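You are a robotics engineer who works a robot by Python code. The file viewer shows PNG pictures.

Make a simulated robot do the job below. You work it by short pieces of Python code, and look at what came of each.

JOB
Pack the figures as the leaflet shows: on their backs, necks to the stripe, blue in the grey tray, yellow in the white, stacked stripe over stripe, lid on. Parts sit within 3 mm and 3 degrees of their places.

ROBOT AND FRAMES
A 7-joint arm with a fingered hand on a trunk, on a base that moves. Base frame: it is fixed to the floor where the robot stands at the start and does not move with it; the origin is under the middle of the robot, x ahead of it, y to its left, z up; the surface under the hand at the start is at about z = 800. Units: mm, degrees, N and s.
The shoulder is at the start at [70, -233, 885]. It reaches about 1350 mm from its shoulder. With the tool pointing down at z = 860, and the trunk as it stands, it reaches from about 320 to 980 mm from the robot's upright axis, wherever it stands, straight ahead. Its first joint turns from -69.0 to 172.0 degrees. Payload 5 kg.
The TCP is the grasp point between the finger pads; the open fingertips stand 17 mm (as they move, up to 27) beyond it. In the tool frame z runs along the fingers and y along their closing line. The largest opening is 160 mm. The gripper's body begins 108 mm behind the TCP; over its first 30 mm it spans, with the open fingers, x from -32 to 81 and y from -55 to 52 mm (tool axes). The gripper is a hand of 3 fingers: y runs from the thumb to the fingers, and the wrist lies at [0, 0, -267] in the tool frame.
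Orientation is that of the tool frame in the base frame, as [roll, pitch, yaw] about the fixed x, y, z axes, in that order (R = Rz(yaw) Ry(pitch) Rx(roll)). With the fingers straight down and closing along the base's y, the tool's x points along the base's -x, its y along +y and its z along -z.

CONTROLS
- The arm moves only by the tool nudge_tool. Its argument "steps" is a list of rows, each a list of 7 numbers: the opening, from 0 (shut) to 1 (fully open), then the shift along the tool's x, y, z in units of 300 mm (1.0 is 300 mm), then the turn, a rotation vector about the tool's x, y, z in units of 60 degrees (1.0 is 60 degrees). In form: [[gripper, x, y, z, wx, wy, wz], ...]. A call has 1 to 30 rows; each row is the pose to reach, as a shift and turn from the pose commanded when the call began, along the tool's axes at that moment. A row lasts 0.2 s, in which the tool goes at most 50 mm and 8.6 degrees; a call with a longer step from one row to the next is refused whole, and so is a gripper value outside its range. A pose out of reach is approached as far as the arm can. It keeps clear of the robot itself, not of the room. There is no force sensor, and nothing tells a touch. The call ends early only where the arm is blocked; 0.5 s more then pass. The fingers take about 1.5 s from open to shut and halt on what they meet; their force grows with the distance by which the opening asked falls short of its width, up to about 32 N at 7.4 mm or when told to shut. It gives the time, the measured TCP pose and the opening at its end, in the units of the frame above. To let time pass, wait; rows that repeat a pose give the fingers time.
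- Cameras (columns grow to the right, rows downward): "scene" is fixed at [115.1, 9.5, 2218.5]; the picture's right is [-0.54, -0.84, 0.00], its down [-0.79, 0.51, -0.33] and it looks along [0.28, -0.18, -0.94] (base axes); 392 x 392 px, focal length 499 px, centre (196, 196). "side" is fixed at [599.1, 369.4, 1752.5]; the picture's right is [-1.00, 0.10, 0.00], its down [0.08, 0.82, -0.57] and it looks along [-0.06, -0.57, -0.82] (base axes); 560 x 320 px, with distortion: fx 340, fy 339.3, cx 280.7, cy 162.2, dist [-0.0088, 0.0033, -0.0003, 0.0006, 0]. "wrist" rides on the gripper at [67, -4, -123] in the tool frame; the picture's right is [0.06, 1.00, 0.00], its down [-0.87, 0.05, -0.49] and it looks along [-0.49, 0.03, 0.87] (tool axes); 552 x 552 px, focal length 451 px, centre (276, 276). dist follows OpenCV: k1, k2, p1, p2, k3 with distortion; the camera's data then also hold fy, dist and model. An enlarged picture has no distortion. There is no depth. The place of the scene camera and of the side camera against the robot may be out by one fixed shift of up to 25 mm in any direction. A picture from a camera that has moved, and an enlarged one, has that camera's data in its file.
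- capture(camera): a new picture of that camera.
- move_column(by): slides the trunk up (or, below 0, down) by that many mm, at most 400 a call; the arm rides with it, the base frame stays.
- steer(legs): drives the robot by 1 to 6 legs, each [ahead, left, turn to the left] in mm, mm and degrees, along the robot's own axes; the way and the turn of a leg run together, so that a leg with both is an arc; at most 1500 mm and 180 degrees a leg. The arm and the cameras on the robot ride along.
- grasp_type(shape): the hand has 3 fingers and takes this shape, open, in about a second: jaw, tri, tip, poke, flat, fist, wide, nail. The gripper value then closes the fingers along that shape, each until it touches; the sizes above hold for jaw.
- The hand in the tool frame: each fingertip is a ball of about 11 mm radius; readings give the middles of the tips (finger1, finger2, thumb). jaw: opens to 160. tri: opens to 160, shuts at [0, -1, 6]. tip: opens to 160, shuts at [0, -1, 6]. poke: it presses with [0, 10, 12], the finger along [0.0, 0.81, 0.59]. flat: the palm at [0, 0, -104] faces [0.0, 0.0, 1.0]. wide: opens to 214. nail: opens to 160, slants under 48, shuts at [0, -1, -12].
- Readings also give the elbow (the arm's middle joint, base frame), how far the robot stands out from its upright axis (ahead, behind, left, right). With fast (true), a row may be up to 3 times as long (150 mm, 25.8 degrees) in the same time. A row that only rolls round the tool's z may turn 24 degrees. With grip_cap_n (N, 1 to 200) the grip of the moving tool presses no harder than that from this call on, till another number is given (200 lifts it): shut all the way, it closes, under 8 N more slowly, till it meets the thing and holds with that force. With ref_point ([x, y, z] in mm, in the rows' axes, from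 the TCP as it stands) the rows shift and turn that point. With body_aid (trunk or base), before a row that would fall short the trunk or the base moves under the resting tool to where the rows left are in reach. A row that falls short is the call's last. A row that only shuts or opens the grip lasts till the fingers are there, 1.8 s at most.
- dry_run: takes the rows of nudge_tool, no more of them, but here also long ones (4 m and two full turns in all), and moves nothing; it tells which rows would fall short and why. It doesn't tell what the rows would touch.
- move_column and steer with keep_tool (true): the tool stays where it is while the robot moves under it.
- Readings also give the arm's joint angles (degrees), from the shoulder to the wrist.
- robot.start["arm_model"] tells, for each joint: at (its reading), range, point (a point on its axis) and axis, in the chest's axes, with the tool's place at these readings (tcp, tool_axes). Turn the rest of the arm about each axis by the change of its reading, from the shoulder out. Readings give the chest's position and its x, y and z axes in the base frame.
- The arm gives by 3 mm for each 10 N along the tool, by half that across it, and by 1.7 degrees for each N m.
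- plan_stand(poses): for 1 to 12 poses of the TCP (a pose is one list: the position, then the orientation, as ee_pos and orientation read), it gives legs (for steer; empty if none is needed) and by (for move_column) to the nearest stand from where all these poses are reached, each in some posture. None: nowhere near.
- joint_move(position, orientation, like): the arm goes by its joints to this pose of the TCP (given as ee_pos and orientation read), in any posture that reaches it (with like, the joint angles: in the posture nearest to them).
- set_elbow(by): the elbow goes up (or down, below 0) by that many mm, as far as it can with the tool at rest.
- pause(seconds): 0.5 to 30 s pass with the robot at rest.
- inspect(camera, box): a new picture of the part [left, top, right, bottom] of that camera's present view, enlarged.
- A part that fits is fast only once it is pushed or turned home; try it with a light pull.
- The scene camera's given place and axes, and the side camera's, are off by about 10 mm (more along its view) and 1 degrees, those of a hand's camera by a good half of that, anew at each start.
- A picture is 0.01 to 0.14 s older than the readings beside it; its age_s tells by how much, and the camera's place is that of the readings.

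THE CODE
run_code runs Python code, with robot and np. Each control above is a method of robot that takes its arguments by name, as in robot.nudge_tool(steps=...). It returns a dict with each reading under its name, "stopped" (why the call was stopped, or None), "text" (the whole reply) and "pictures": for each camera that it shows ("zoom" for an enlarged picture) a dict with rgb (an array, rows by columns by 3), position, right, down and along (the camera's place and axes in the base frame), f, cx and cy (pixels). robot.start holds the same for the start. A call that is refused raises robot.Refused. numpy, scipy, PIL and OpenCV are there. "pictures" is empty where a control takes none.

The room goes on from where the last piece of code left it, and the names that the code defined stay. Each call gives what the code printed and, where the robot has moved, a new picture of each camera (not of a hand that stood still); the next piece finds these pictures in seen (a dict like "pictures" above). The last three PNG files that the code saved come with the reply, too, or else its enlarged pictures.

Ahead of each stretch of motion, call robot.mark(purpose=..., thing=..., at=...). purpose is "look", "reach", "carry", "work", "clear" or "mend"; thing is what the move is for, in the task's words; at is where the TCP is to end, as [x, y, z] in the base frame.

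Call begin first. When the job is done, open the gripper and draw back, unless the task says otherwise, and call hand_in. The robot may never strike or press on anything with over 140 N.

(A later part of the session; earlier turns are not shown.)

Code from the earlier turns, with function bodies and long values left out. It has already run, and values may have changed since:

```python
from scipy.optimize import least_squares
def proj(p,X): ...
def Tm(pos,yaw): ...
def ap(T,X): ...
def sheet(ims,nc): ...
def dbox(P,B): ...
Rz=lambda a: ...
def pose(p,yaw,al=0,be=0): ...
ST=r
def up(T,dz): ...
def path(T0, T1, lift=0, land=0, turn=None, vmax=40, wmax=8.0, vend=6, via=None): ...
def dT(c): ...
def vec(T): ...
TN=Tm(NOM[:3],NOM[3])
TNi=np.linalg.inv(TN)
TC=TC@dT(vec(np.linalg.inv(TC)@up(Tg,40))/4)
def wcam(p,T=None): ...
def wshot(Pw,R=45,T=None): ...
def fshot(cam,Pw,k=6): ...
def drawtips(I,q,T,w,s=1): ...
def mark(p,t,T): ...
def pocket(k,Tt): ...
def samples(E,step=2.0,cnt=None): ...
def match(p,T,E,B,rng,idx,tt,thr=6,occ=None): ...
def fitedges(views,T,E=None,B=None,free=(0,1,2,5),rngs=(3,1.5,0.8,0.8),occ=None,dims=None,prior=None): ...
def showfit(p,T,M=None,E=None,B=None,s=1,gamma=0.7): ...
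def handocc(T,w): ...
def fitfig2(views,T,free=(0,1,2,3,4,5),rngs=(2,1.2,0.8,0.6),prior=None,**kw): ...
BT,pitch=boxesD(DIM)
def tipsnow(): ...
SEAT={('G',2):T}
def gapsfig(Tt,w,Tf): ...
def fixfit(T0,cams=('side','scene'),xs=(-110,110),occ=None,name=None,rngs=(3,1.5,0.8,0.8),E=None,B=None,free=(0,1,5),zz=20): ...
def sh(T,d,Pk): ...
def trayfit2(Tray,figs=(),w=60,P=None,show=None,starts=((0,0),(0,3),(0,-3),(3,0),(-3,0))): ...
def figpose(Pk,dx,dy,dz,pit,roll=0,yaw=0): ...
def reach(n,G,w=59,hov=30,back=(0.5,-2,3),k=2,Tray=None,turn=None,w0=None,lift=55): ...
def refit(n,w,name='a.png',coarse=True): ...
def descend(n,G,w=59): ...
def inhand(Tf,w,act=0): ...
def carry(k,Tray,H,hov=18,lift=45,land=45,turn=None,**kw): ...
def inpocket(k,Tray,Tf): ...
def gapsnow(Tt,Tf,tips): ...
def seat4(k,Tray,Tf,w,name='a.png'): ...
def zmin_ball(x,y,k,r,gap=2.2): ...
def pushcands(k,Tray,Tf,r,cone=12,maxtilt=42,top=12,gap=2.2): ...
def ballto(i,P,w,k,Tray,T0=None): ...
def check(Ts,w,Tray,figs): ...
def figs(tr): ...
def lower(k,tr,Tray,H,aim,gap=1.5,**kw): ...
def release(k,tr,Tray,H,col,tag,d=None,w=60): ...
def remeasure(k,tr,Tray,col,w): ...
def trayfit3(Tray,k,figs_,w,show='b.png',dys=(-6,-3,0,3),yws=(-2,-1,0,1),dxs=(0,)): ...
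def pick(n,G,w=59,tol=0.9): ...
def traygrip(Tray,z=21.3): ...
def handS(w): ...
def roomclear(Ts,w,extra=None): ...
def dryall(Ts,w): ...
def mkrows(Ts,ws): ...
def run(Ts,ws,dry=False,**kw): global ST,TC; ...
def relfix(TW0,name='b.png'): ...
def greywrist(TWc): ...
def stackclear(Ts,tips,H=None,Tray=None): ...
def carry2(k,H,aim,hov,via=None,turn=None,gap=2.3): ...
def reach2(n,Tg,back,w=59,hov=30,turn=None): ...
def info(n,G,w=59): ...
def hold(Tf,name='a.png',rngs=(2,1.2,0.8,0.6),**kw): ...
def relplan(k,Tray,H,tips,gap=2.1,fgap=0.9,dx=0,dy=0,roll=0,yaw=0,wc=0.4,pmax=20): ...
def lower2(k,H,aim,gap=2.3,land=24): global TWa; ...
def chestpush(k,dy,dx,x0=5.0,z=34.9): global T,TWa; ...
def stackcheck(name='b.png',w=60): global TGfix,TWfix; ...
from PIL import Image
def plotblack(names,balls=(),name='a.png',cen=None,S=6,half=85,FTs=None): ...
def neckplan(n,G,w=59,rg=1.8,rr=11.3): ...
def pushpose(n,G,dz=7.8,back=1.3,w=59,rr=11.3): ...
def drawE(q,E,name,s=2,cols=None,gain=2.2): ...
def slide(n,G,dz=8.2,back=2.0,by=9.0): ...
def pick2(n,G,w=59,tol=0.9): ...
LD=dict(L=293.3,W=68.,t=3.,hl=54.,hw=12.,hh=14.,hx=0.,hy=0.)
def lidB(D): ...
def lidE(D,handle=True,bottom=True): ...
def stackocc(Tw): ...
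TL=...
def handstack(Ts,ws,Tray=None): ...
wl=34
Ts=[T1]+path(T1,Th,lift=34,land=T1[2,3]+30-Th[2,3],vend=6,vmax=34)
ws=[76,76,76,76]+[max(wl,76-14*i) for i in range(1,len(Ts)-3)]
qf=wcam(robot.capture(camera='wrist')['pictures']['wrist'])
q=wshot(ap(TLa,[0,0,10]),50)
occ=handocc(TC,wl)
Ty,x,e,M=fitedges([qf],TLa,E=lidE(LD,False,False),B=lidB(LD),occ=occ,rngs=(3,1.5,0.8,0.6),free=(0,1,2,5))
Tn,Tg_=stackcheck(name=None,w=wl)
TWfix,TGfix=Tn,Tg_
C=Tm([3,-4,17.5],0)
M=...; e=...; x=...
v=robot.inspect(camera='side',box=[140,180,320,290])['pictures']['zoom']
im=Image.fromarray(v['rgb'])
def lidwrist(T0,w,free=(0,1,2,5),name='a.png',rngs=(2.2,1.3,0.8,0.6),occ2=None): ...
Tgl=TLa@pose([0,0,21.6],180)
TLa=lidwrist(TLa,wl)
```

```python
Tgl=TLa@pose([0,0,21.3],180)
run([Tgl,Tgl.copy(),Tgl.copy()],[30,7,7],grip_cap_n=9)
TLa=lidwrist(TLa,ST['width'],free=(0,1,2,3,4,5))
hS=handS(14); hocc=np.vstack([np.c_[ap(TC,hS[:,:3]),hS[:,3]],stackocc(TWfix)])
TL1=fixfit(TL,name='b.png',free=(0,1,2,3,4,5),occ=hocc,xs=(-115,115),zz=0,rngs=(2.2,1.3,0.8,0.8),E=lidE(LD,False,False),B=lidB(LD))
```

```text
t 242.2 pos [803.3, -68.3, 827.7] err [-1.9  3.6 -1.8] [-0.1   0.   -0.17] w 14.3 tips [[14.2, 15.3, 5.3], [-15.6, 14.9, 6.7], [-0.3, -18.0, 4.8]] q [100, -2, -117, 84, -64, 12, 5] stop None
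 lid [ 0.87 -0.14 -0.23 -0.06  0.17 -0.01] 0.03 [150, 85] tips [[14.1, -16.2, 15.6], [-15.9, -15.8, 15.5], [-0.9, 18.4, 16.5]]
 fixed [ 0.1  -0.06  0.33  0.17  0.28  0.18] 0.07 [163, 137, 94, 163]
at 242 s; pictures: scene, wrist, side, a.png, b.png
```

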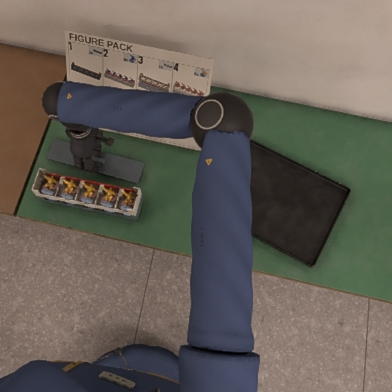

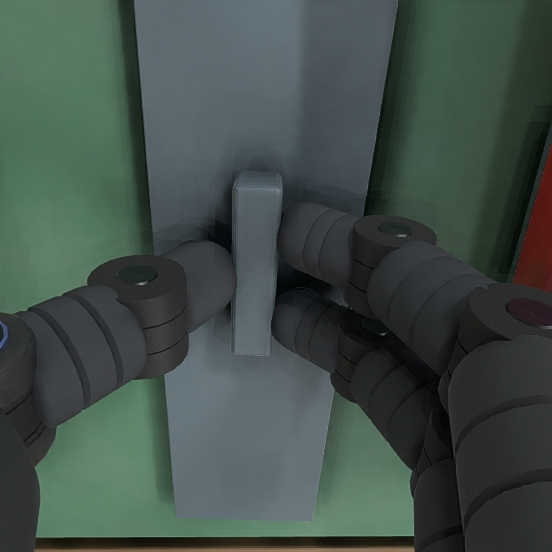

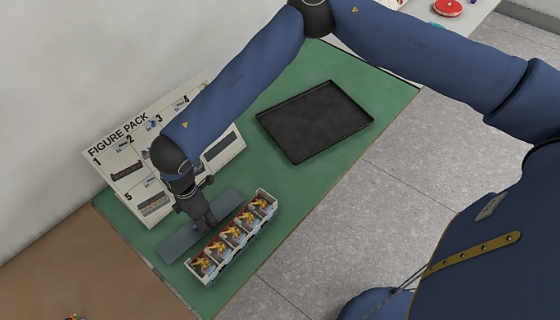

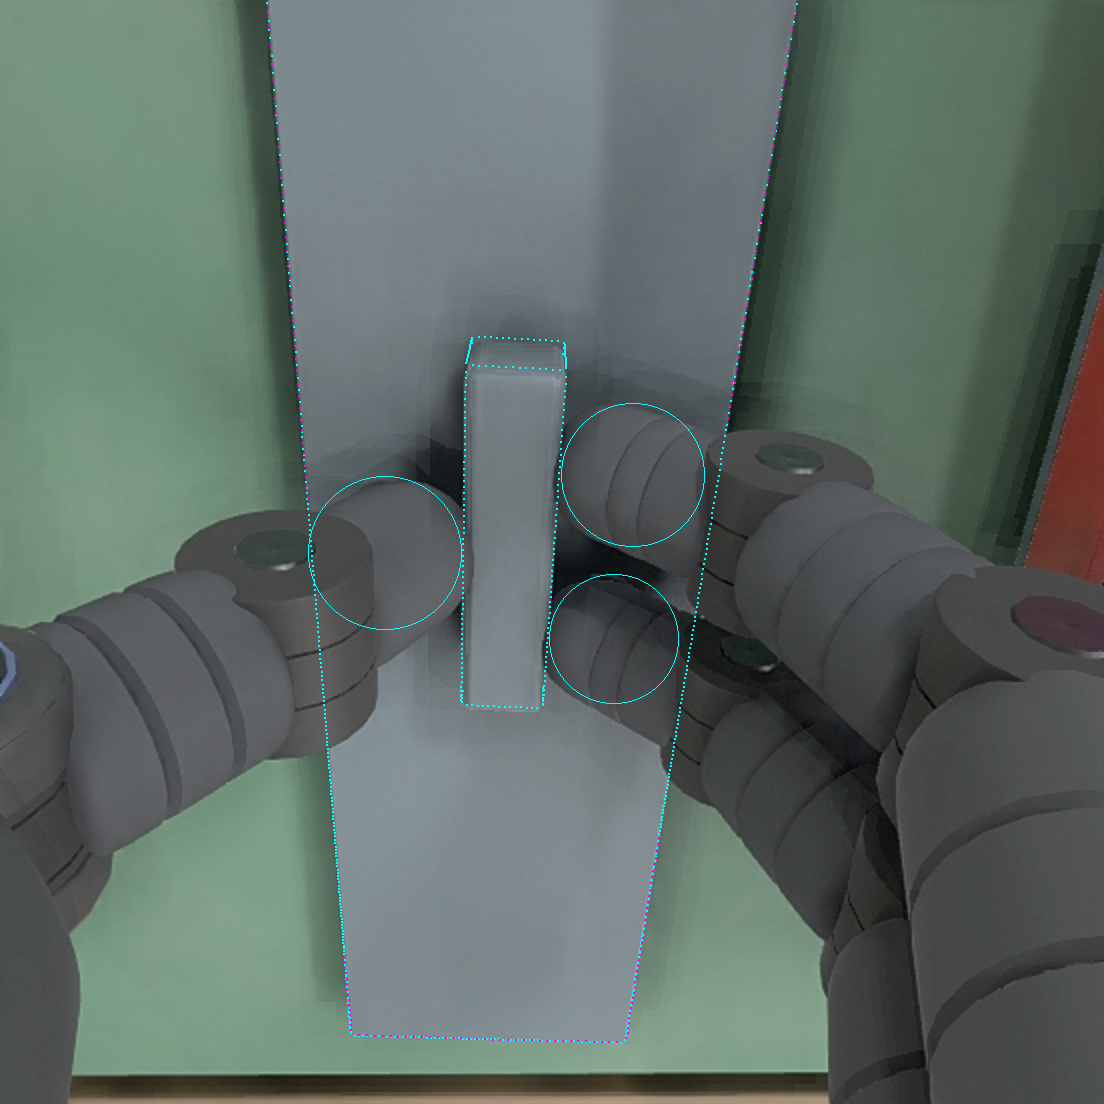

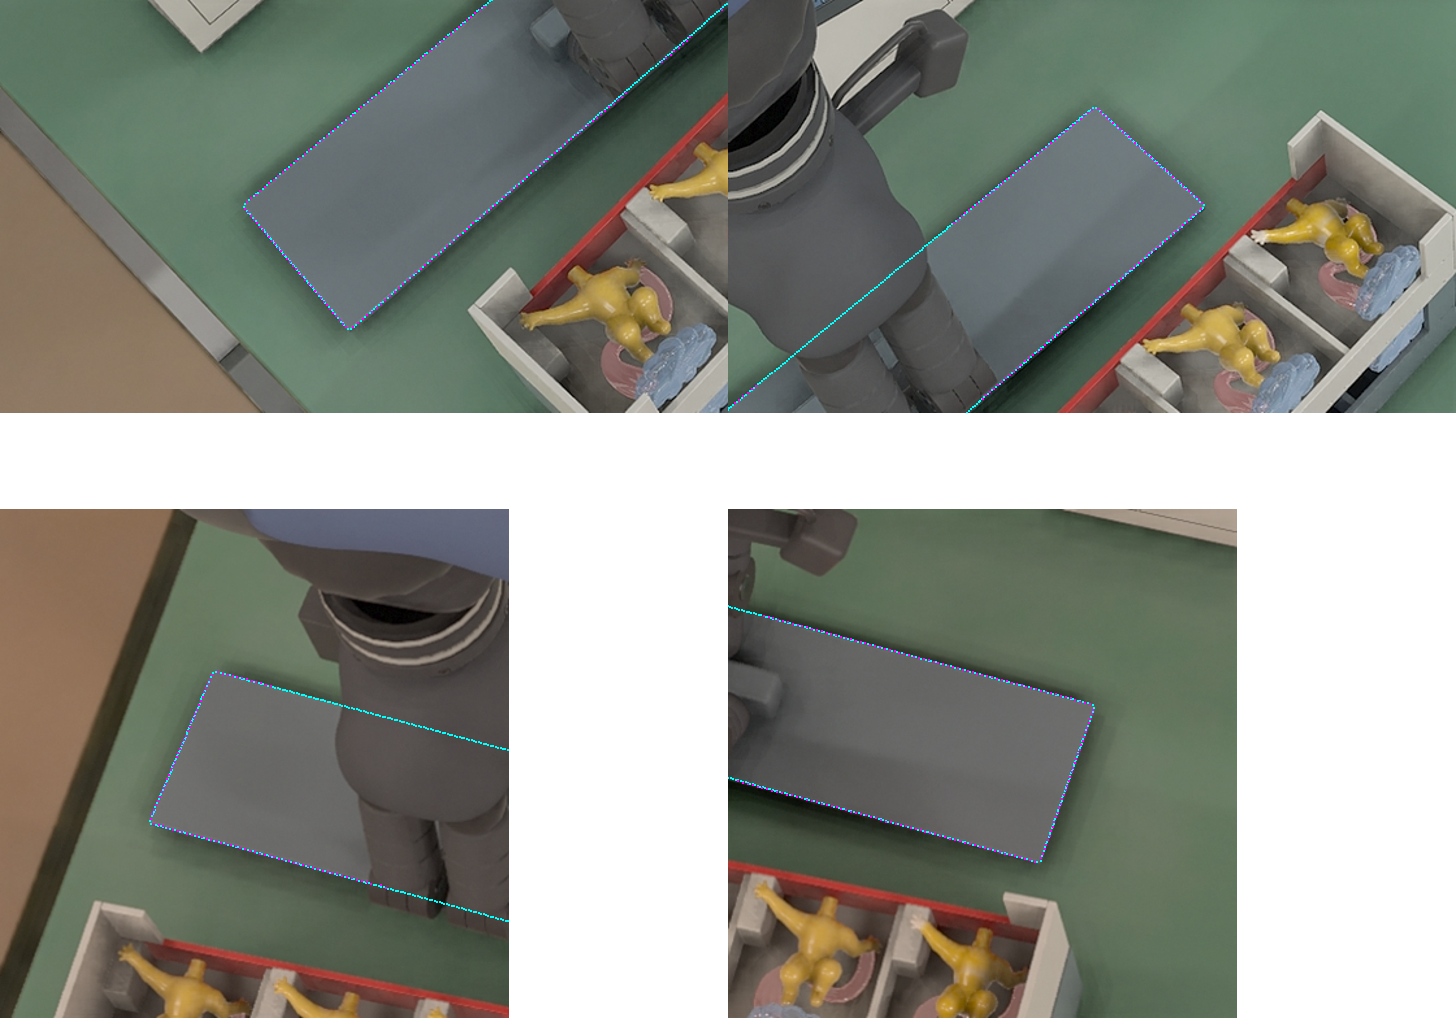

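```python
def yawT(T): return np.degrees(np.arctan2(T[1,0],T[0,0]))
def lidgoal(TLn,dz,off=(0.2,0.45)):
    p=ap(TWfix,[off[0],off[1],46.1]); p[2]+=dz; D=np.eye(4); D[:3,:3]=Rz(yawT(TWfix)-yawT(TLn)); D[:3,3]=p-D[:3,:3]@TLn[:3,3]; return D
HL=np.linalg.inv(TC)@TLa; HLf=np.linalg.inv(TC)@TL1
Tset=lidgoal(TL1,0)@TC; Th=lidgoal(TL1,14)@TC
Ts=path(TC,Th,lift=Th[2,3]+14-TC[2,3],land=12,vmax=26,vend=4)
LPts=np.array([[x,y,0] for x in np.linspace(-146.6,146.6,40) for y in (-34,0,34)]); B2=np.vstack([BT,BT-np.array([0,0,0,0,46,46]),[[-140,140,-31,31,0,39]]])
g=[dbox(ap(np.linalg.inv(TWfix)@t@HLf,LPts),B2).min().round(1) for t in Ts]; print(g)
print([ap(np.linalg.inv(TWfix)@t@HLf,[0,0,0]).round().tolist() for t in Ts])
l,wl_=roomclear(Ts,14,extra=np.c_[ap(HLf,LPts),np.full(len(LPts),3)]); assert min(g)>11 and l>25
mark('carry','lid',Tset); run(Ts,7)
TLa=lidwrist(TC@HL,ST['width'],free=(0,1,2,3,4,5)); 
def lidfix(T0,name='b.png',w=14,rngs=(3,1.5,0.8,0.8),free=(0,1,2,3,4,5)):
    hS=handS(w); hocc=np.c_[ap(TC,hS[:,:3]),hS[:,3]]
    Tl=fixfit(T0,name=name,free=free,occ=hocc,xs=(-115,115),zz=0,rngs=rngs,E=lidE(LD,False,False),B=lidB(LD))
    print(' lid on white',vec(np.linalg.inv(TWfix)@Tl),'on grey',vec(np.linalg.inv(TGfix)@Tl)); return Tl
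TL2=lidfix(TC@HLf)
```

```text
[np.float64(45.2), np.float64(46.1), np.float64(45.4), np.float64(46.4), np.float64(48.9), np.float64(40.7), np.float64(27.1), np.float64(26.7), np.float64(25.5), np.float64(25.2), np.float64(19.0), np.float64(13.0)]
[[-25.0, 124.0, -37.0], [-25.0, 124.0, -16.0], [-25.0, 124.0, 10.0], [-25.0, 124.0, 36.0], [-25.0, 124.0, 62.0], [-22.0, 108.0, 73.0], [-16.0, 82.0, 73.0], [-11.0, 57.0, 73.0], [-6.0, 32.0, 72.0], [-2.0, 11.0, 72.0], [0.0, 1.0, 66.0], [0.0, 1.0, 60.0]]
leaflet 65 wall 280 rows 12
t 245.0 pos [699.0, 1.5, 932.1] err [-1.8  2.5 -3.6] [-0.1   0.2   0.04] w 12.5 tips [[15.3, 16.6, 6.0], [-15.6, 16.4, 6.2], [-0.3, -18.0, 4.8]] q [108, 3, -110, 105, -68, 12, 16] stop None
 lid [-0.23 -0.13 -0.86 -0.04  0.51  0.02] 0.04 [148, 83] tips [[14.2, -17.4, 16.5], [-15.8, -17.1, 16.2], [-0.8, 18.5, 17.4]]
 fixed [ 0.25 -1.29 -0.3   1.37  0.02 -0.31] 0.1 [145, 107, 88, 144]
 lid on white [ 0.44 -0.76 59.8   1.2   0.23 -0.31] on grey [  0.13  -2.06 105.84   1.55   0.3   -0.26]
at 245 s; pictures: scene, wrist, side, a.png, b.png
```

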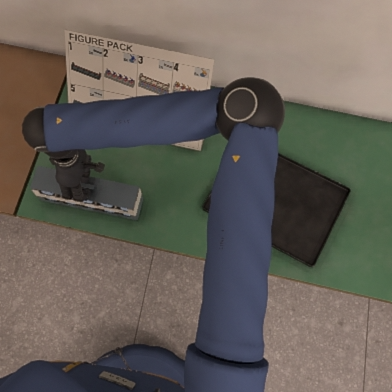

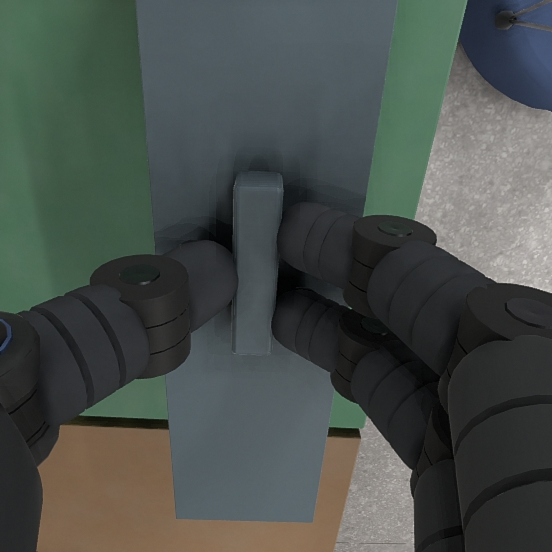

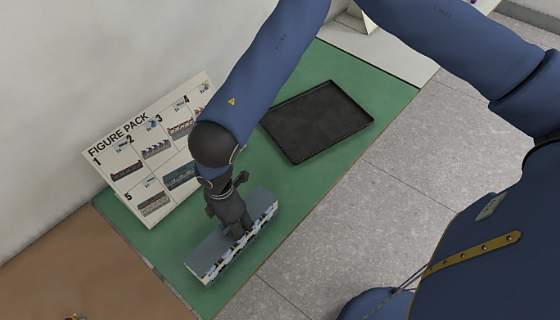

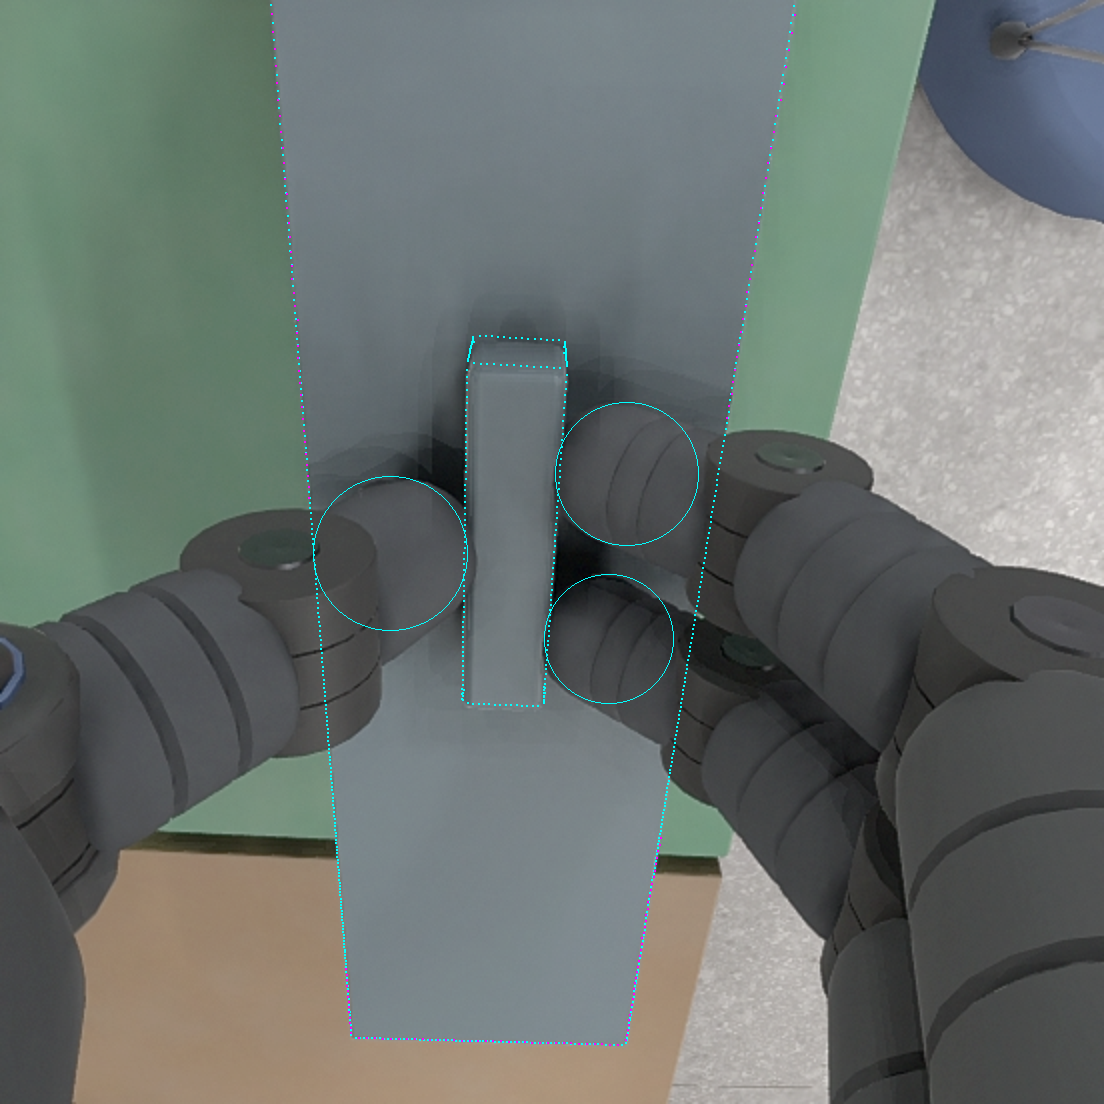

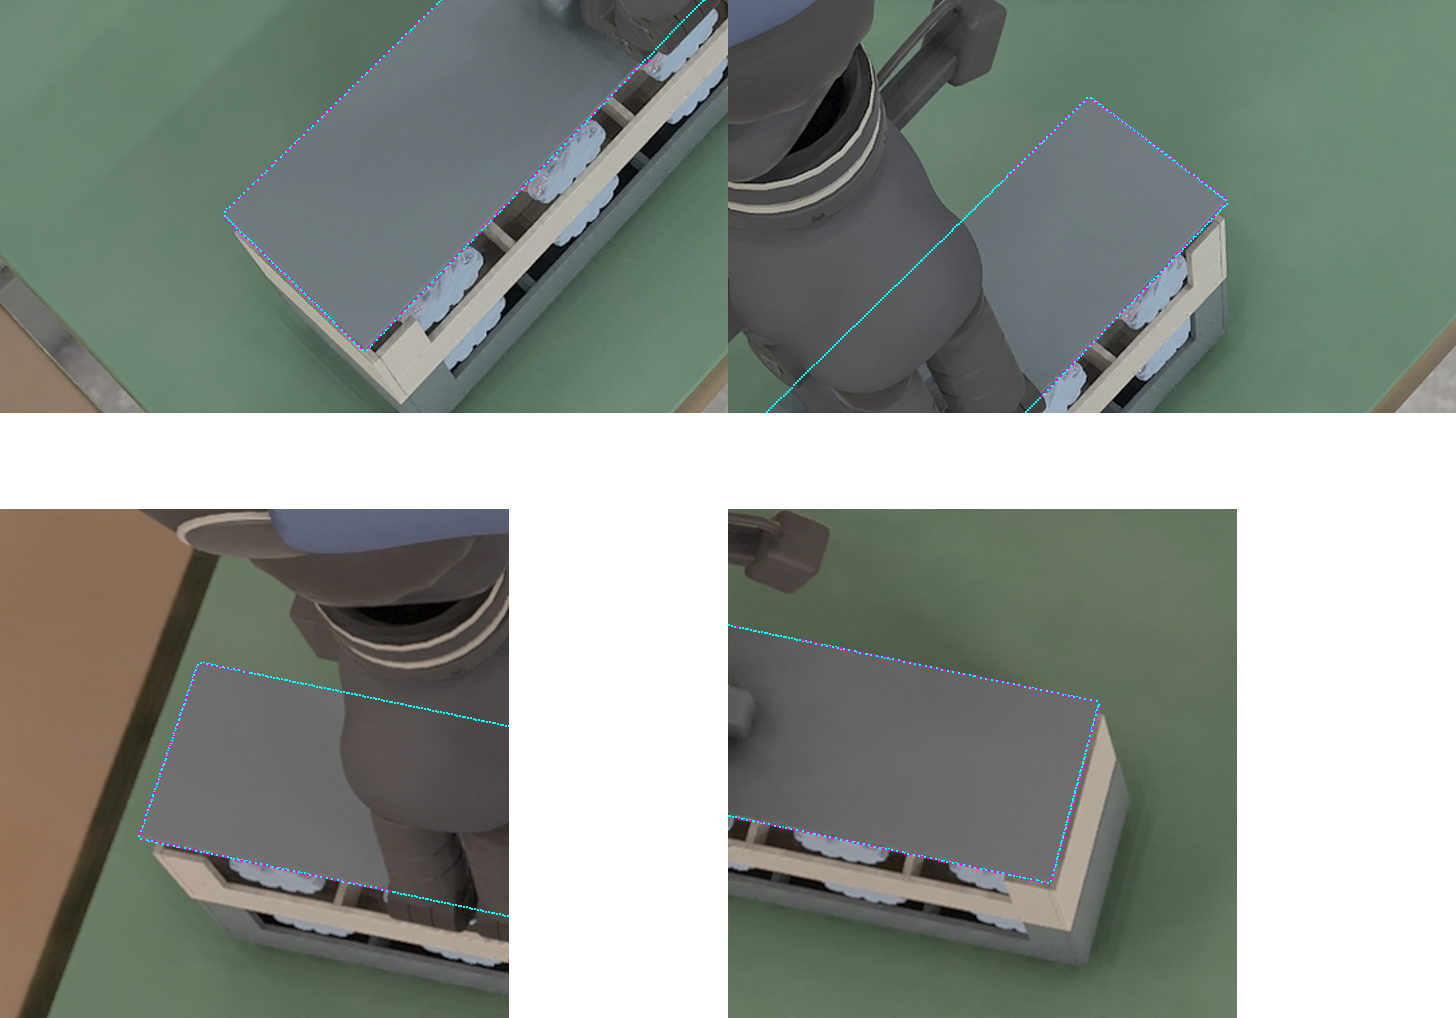

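```python
def lidsil(T0,name='b.png',w=14,rngs=(2,1.2,0.8,0.6),free=(0,1,2,5),both=False,thick=3.0):
    hS=handS(w); hocc=np.c_[ap(TC,hS[:,:3]),hS[:,3]]; a,b=LD['L']/2,LD['W']/2; B=lidB(LD); vs=[];Es=[]
    sides=[((0,-1),(-a,-b),(a,-b)),((0,1),(-a,b),(a,b)),((-1,0),(-a,-b),(-a,b)),((1,0),(a,-b),(a,b))]
    for c in ('side','scene'):
        for x in (-115,115):
            v=fshot(c,ap(T0,[x,0,0])); cp=ap(np.linalg.inv(T0),v['position']); E=[]
            for nrm,p0,p1 in sides:
                vis=np.dot(nrm,cp[:2]-p0)>0; z=3-thick if vis else 3
                E.append([(*p0,z),(*p1,z)])
            vs.append(v); Es.append(np.array(E,float))
    free=list(free); x=np.zeros(len(free))
    def mk(x): c=np.zeros(6); c[free]=x; return T0@dT(c)
    S=[samples(E) for E in Es]
    for rng in rngs:
        M=[match(v,mk(x),E,B,rng,s[0],s[1],occ=hocc) for v,E,s in zip(vs,Es,S)]
        def rr(x):
            r=[x*0.02]
            for v,E,(idx,tt),m in zip(vs,Es,S,M):
                P=ap(mk(x),E[idx,0]+(E[idx,1]-E[idx,0])*tt[:,None]); r.append(((proj(v,P[m[0]])-m[1])*m[2]).sum(1)/m[3])
            return np.concatenate(r)
        s_=least_squares(rr,x,loss='cauchy',f_scale=rng/5); x=s_.x
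    Tl=mk(x); res=[]
    for v,E,(idx,tt),m in zip(vs,Es,S,M):
        P=ap(Tl,E[idx,0]+(E[idx,1]-E[idx,0])*tt[:,None]); r=((proj(v,P[m[0]])-m[1])*m[2]).sum(1)/m[3]
        res.append([float(np.median(r[idx[m[0]]==j]).round(2)) if (idx[m[0]]==j).sum()>4 else None for j in range(4)])
    print(' res',res,np.median(abs(s_.fun)).round(2))
    if name: sheet([showfit(v,Tl,m,E=E,B=B,s=1.3) for v,m,E in zip(vs,M,Es)],2).save(name)
    print(' lid on white',vec(np.linalg.inv(TWfix)@Tl),'on grey',vec(np.linalg.inv(TGfix)@Tl)); return Tl
TL2=lidsil(TC@HLf); TL2b=lidsil(TL2,free=(0,1,2,3,4,5),name=None)
v=fshot('side',ap(TL2,[-135,-20,-5])); Image.fromarray(v['rgb']).resize((1400,800),Image.LANCZOS).save('a.png')
```

```text
res [[-0.27, 0.07, 0.07, None], [-0.3, 0.04, None, -0.01], [-0.01, 0.12, -0.05, None], [-0.04, 0.14, None, -0.03]] 0.11
 lid on white [ 0.49 -0.31 59.68 -0.17  0.2  -0.34] on grey [  0.18  -1.62 105.72   0.17   0.28  -0.28]
 res [[-0.06, -0.01, 0.01, None], [-0.2, -0.02, None, -0.03], [0.13, -0.02, 0.04, None], [0.08, 0.05, None, -0.05]] 0.08
 lid on white [ 0.51 -0.33 59.86 -1.01  0.27 -0.31] on grey [  0.21  -1.64 105.9   -0.66   0.34  -0.25]
at 245 s; pictures: b.png, a.png
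```

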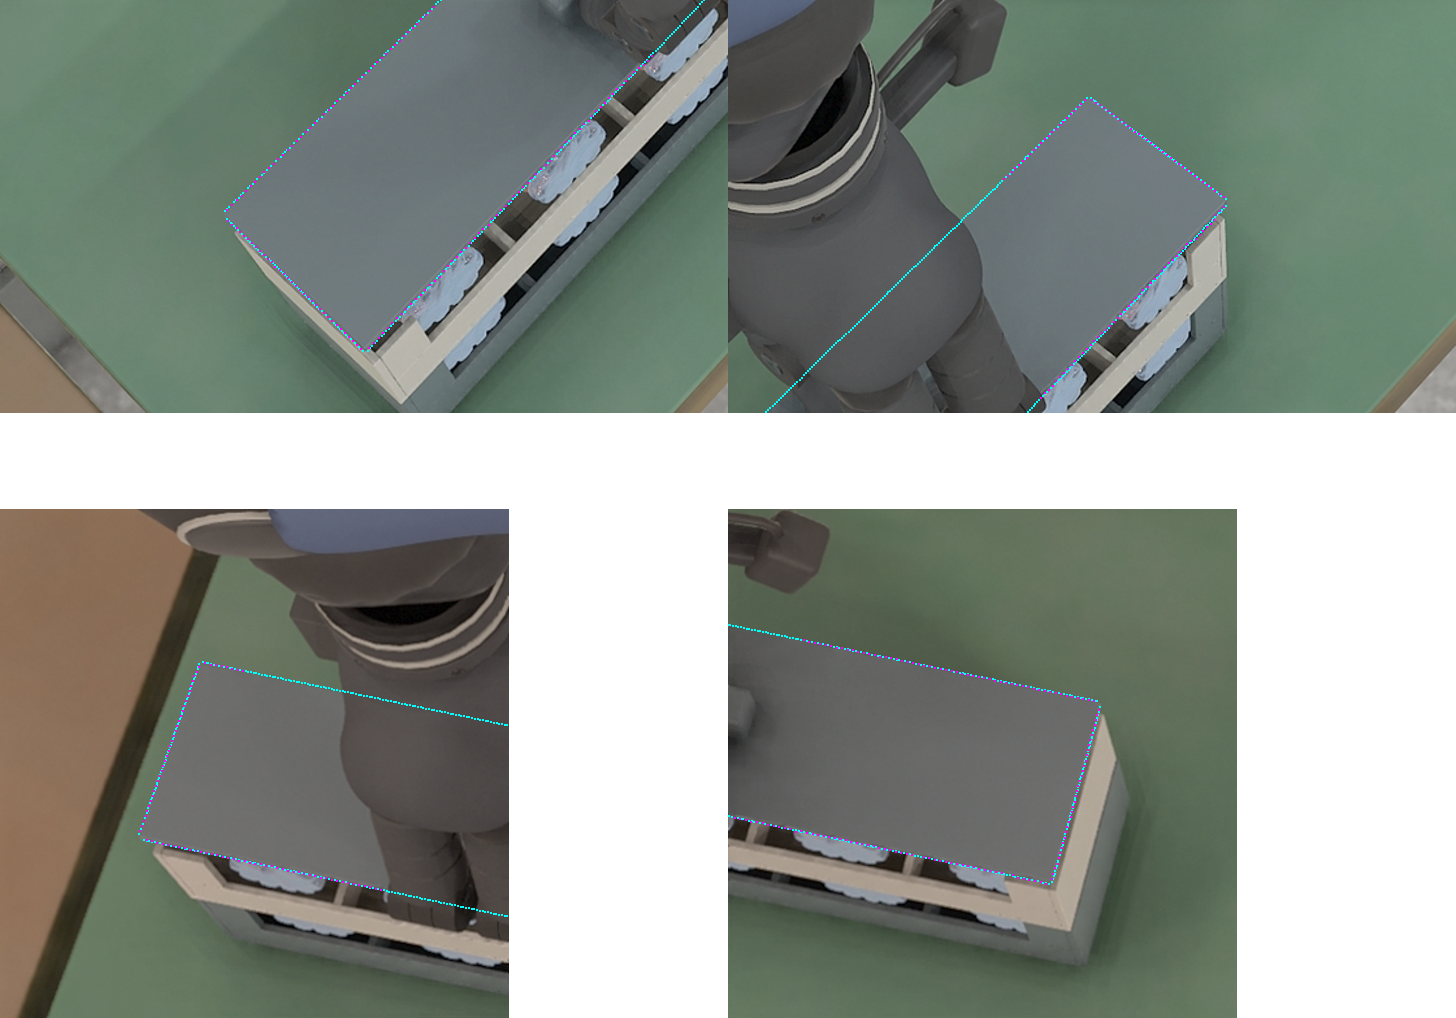

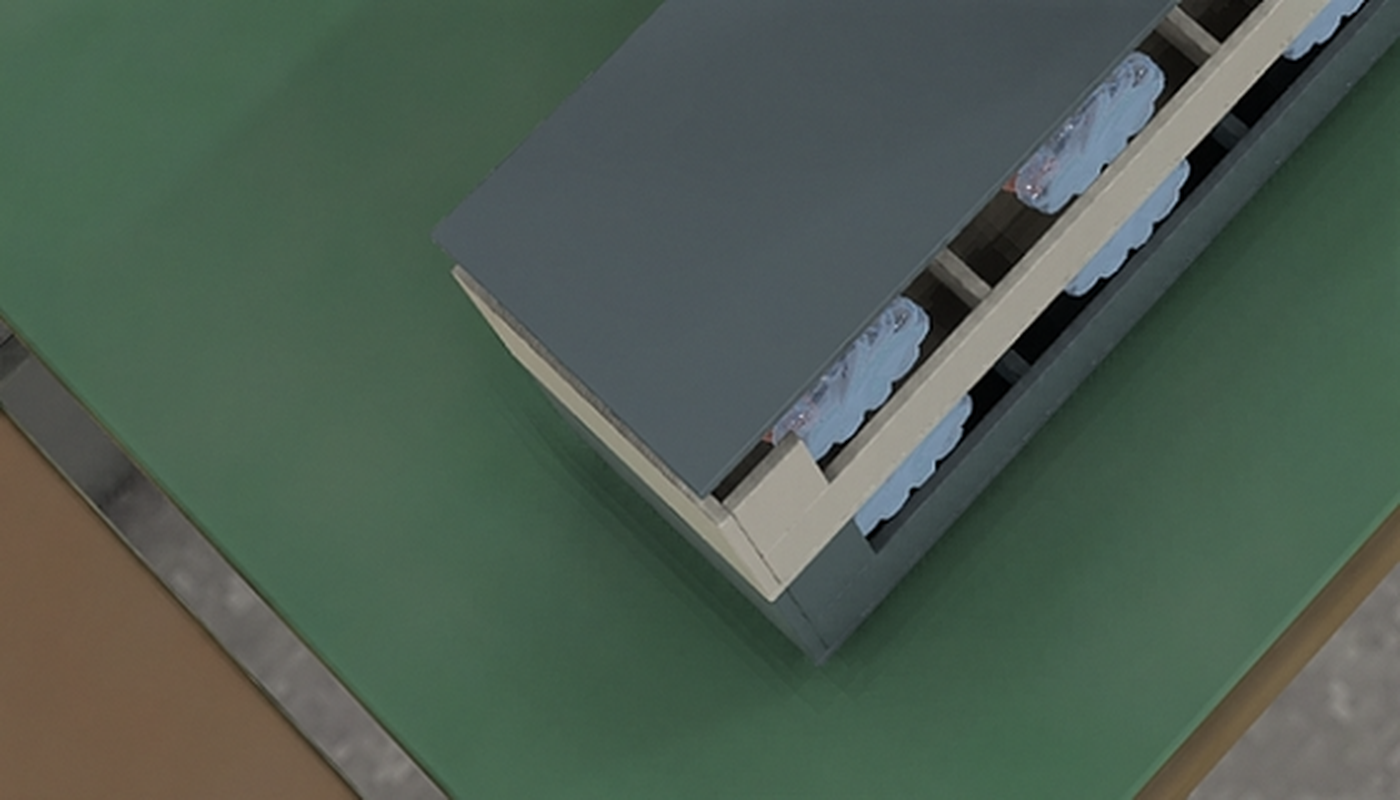

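```python
HLf=np.linalg.inv(TC)@TL2
T3=lidgoal(TL2,3.0,off=(0.2,0.6))@TC
run(path(TC,T3,vmax=6,vend=4),7)
TL3=lidsil(TC@HLf)
```

```text
t 245.7 pos [700.7, 1.3, 922.3] err [-1.1  2.8 -2.8] [-0.3   0.1  -0.12] w 12.5 tips [[15.3, 16.6, 6.0], [-15.6, 16.4, 6.2], [-0.3, -18.0, 4.8]] q [107, 2, -110, 104, -68, 12, 15] stop None
 res [[-0.23, 0.07, -0.41, None], [-0.33, -0.05, None, 0.01], [0.02, 0.1, -0.02, None], [-0.01, 0.17, None, 0.16]] 0.14
 lid on white [ 0.2   1.14 50.32 -0.18  0.2   0.14] on grey [-0.11 -0.11 96.37  0.17  0.28  0.2 ]
at 246 s; pictures: scene, wrist, side, b.png
```

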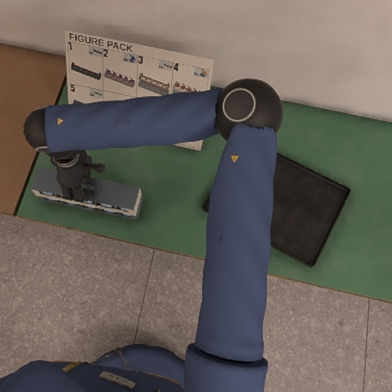

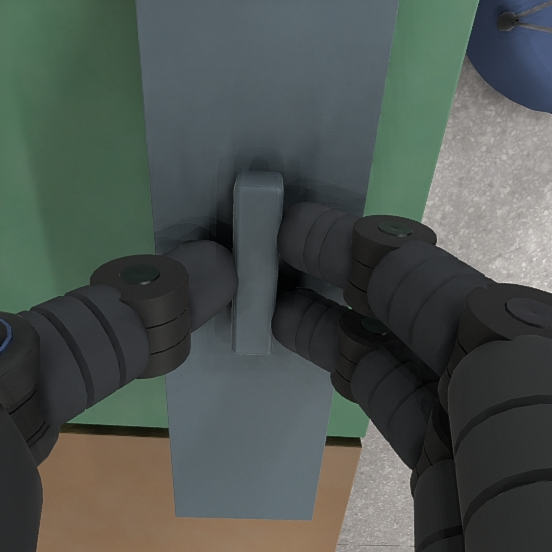

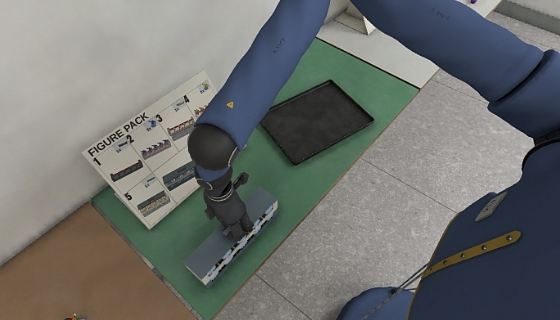

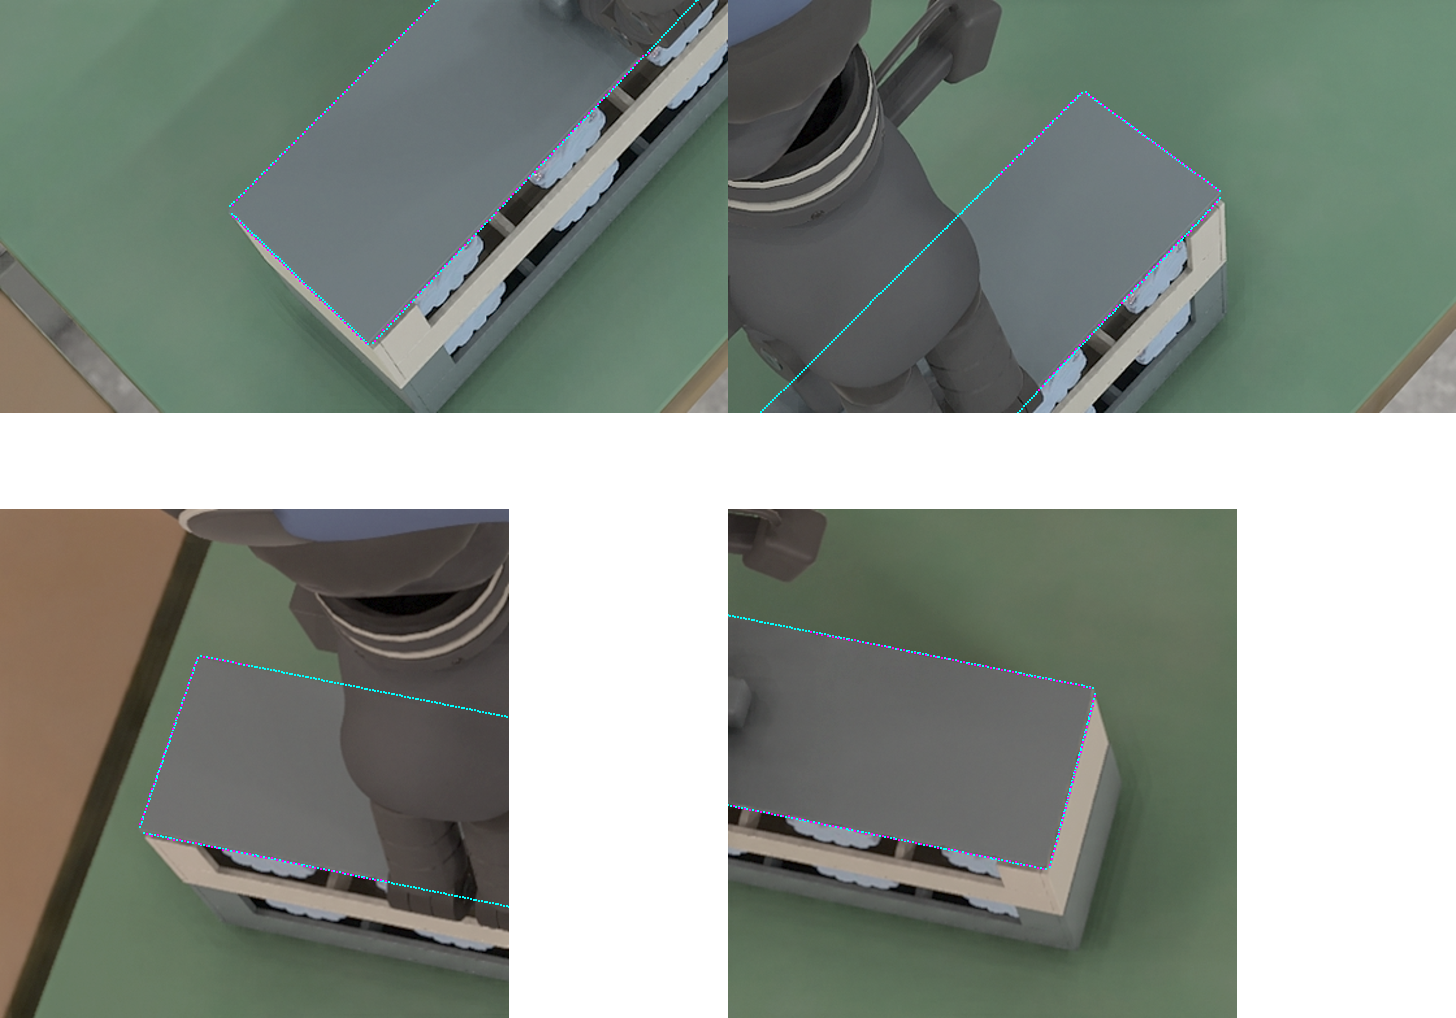

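```python
HLf=np.linalg.inv(TC)@TL3
T4=lidgoal(TL3,-0.4,off=(0.2,0.7))@TC
Ta=T4.copy(); Ta[2,3]+=1.7
run([Ta,T4],7)
TL4=lidsil(TWfix@np.linalg.inv(TWfix)@TC@HLf@Tm([0,0,0.5],0))
TLa=lidwrist(TC@HL,ST['width'],free=(0,1,2,3,4,5),name=None)
v=fshot('side',ap(TL4,[-135,-20,-5])); v2=fshot('side',ap(TL4,[135,-20,-5])); Image.fromarray(np.vstack([v['rgb'],v2['rgb']])).resize((1232,1400),Image.LANCZOS).save('a.png')
```

```text
t 246.4 pos [699.6, 2.1, 918.6] err [-1.9  3.3 -1.9] [-0.2   0.1  -0.26] w 12.5 tips [[15.3, 16.6, 6.0], [-15.6, 16.4, 6.2], [-0.3, -18.0, 4.8]] q [107, 2, -110, 104, -67, 12, 15] stop None
 res [[-0.1, 0.27, -0.06, None], [-0.3, -0.0, None, 0.05], [0.0, 0.18, 0.17, None], [-0.03, 0.11, None, -0.3]] 0.14
 lid on white [-0.29  0.68 46.63 -0.17  0.2   0.11] on grey [-0.61 -0.54 92.67  0.17  0.28  0.17]
 lid [-0.1  -0.15 -0.77  0.08  0.21 -0.07] 0.026 [146, 82] tips [[14.1, -17.3, 16.4], [-15.9, -17.1, 16.2], [-0.9, 18.6, 17.3]]
at 246 s; pictures: scene, wrist, side, b.png, a.png
```

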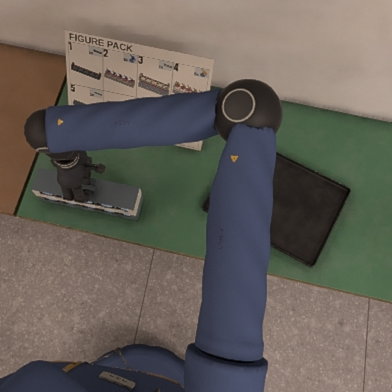

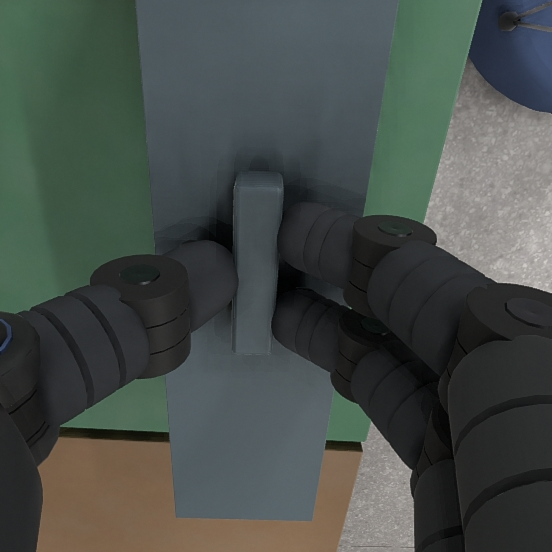

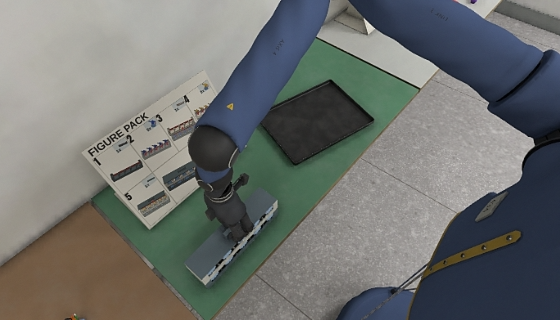

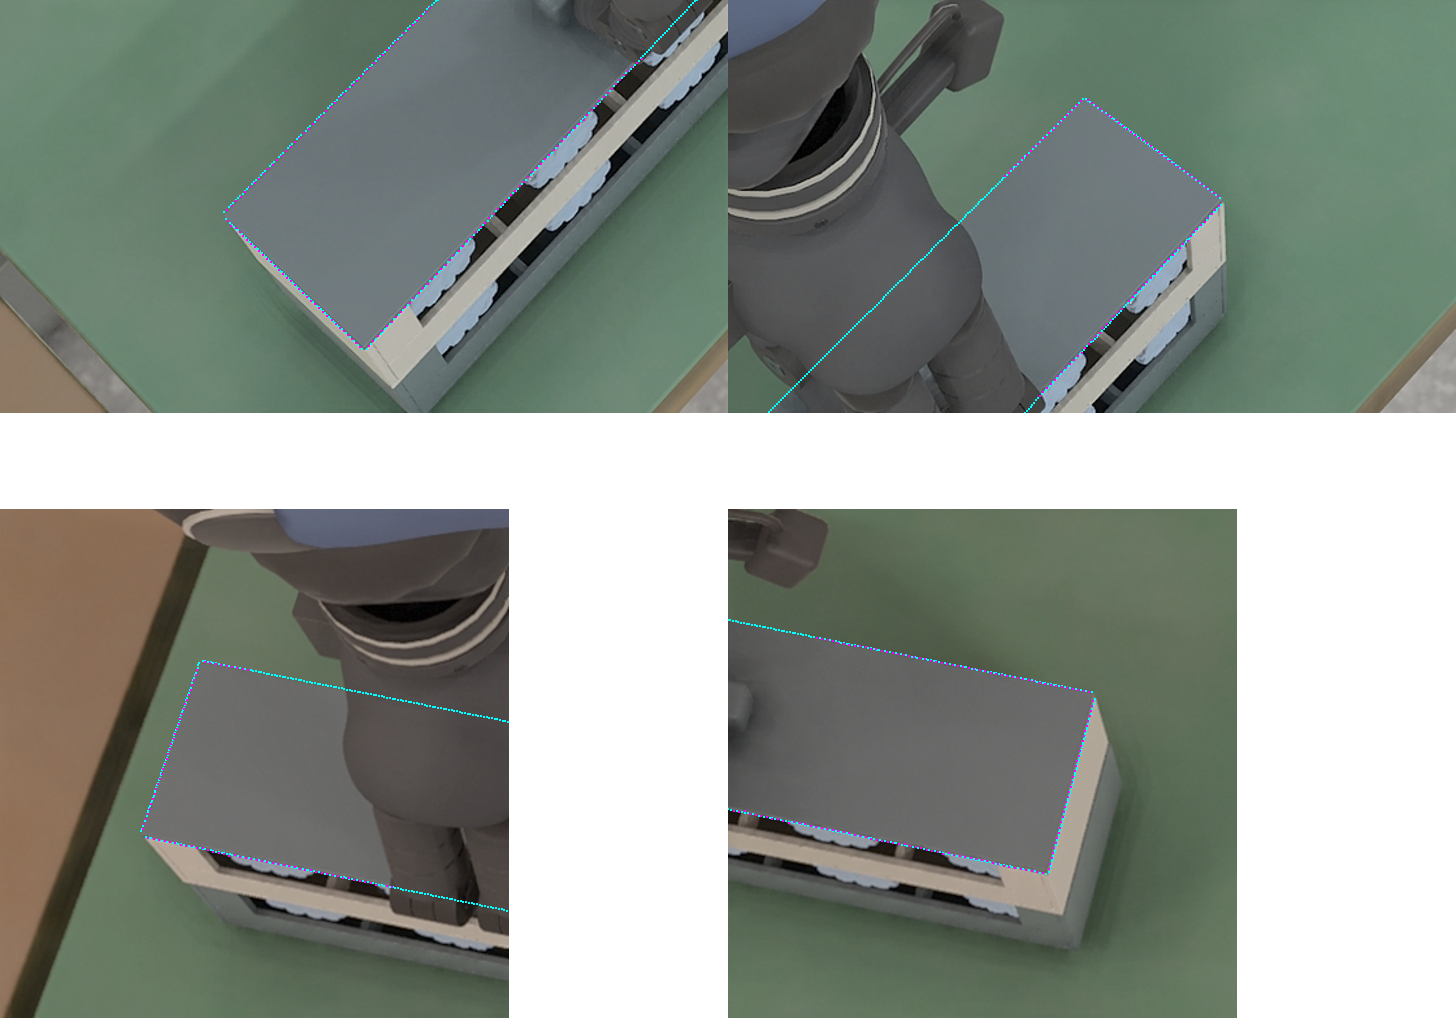

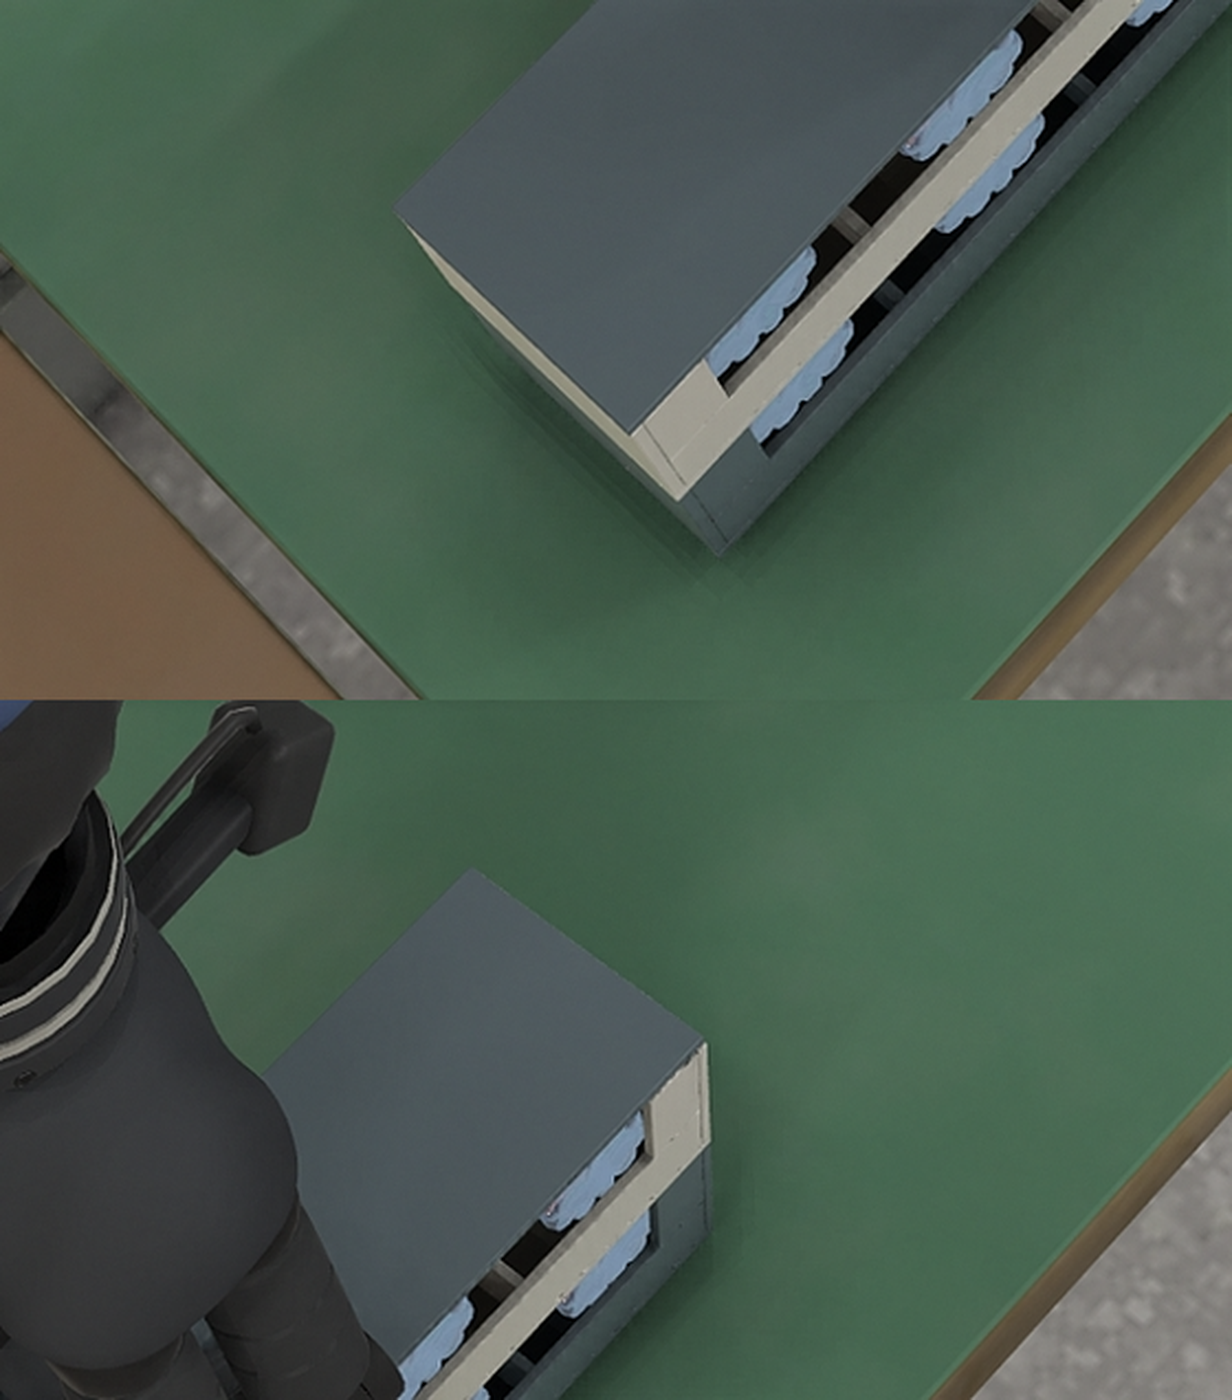

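```python
Tend=up(TC,130); mark('clear','lid',Tend)
run([TC.copy()]*2,32)
TL5=lidsil(TL4,w=32); TL5b=lidsil(TL5,w=32,free=(0,1,2,3,4,5),name=None)
TLa=lidwrist(TC@HL,32,name='a.png')
```

```text
t 248.1 pos [699.5, 1.8, 917.8] err [-2.   3.  -2.7] [-0.3   0.2  -0.36] w 29.3 tips [[15.5, 21.7, 5.0], [-15.0, 21.5, 5.1], [0.5, -21.1, 3.2]] q [107, 2, -110, 104, -67, 12, 15] stop None
 res [[-0.15, 0.19, -0.05, None], [-0.33, 0.02, None, 0.07], [-0.01, 0.2, 0.19, None], [-0.08, 0.14, None, -0.29]] 0.14
 lid on white [-0.29  0.45 46.56 -0.17  0.2   0.11] on grey [-0.62 -0.77 92.61  0.17  0.28  0.17]
 res [[-0.01, -0.02, 0.14, None], [-0.19, -0.01, None, -0.05], [0.11, -0.01, 0.05, None], [0.06, 0.06, None, -0.11]] 0.06
 lid on white [-0.43  0.46 46.55 -1.01 -0.11  0.02] on grey [-0.75 -0.76 92.59 -0.66 -0.04  0.08]
 lid [-0.36 -0.5   0.6  -0.13] 0.042 [185, 126] tips [[14.5, -22.0, 14.9], [-15.5, -21.9, 14.9], [-0.6, 22.0, 15.9]]
at 248 s; pictures: scene, wrist, side, b.png, a.png
```

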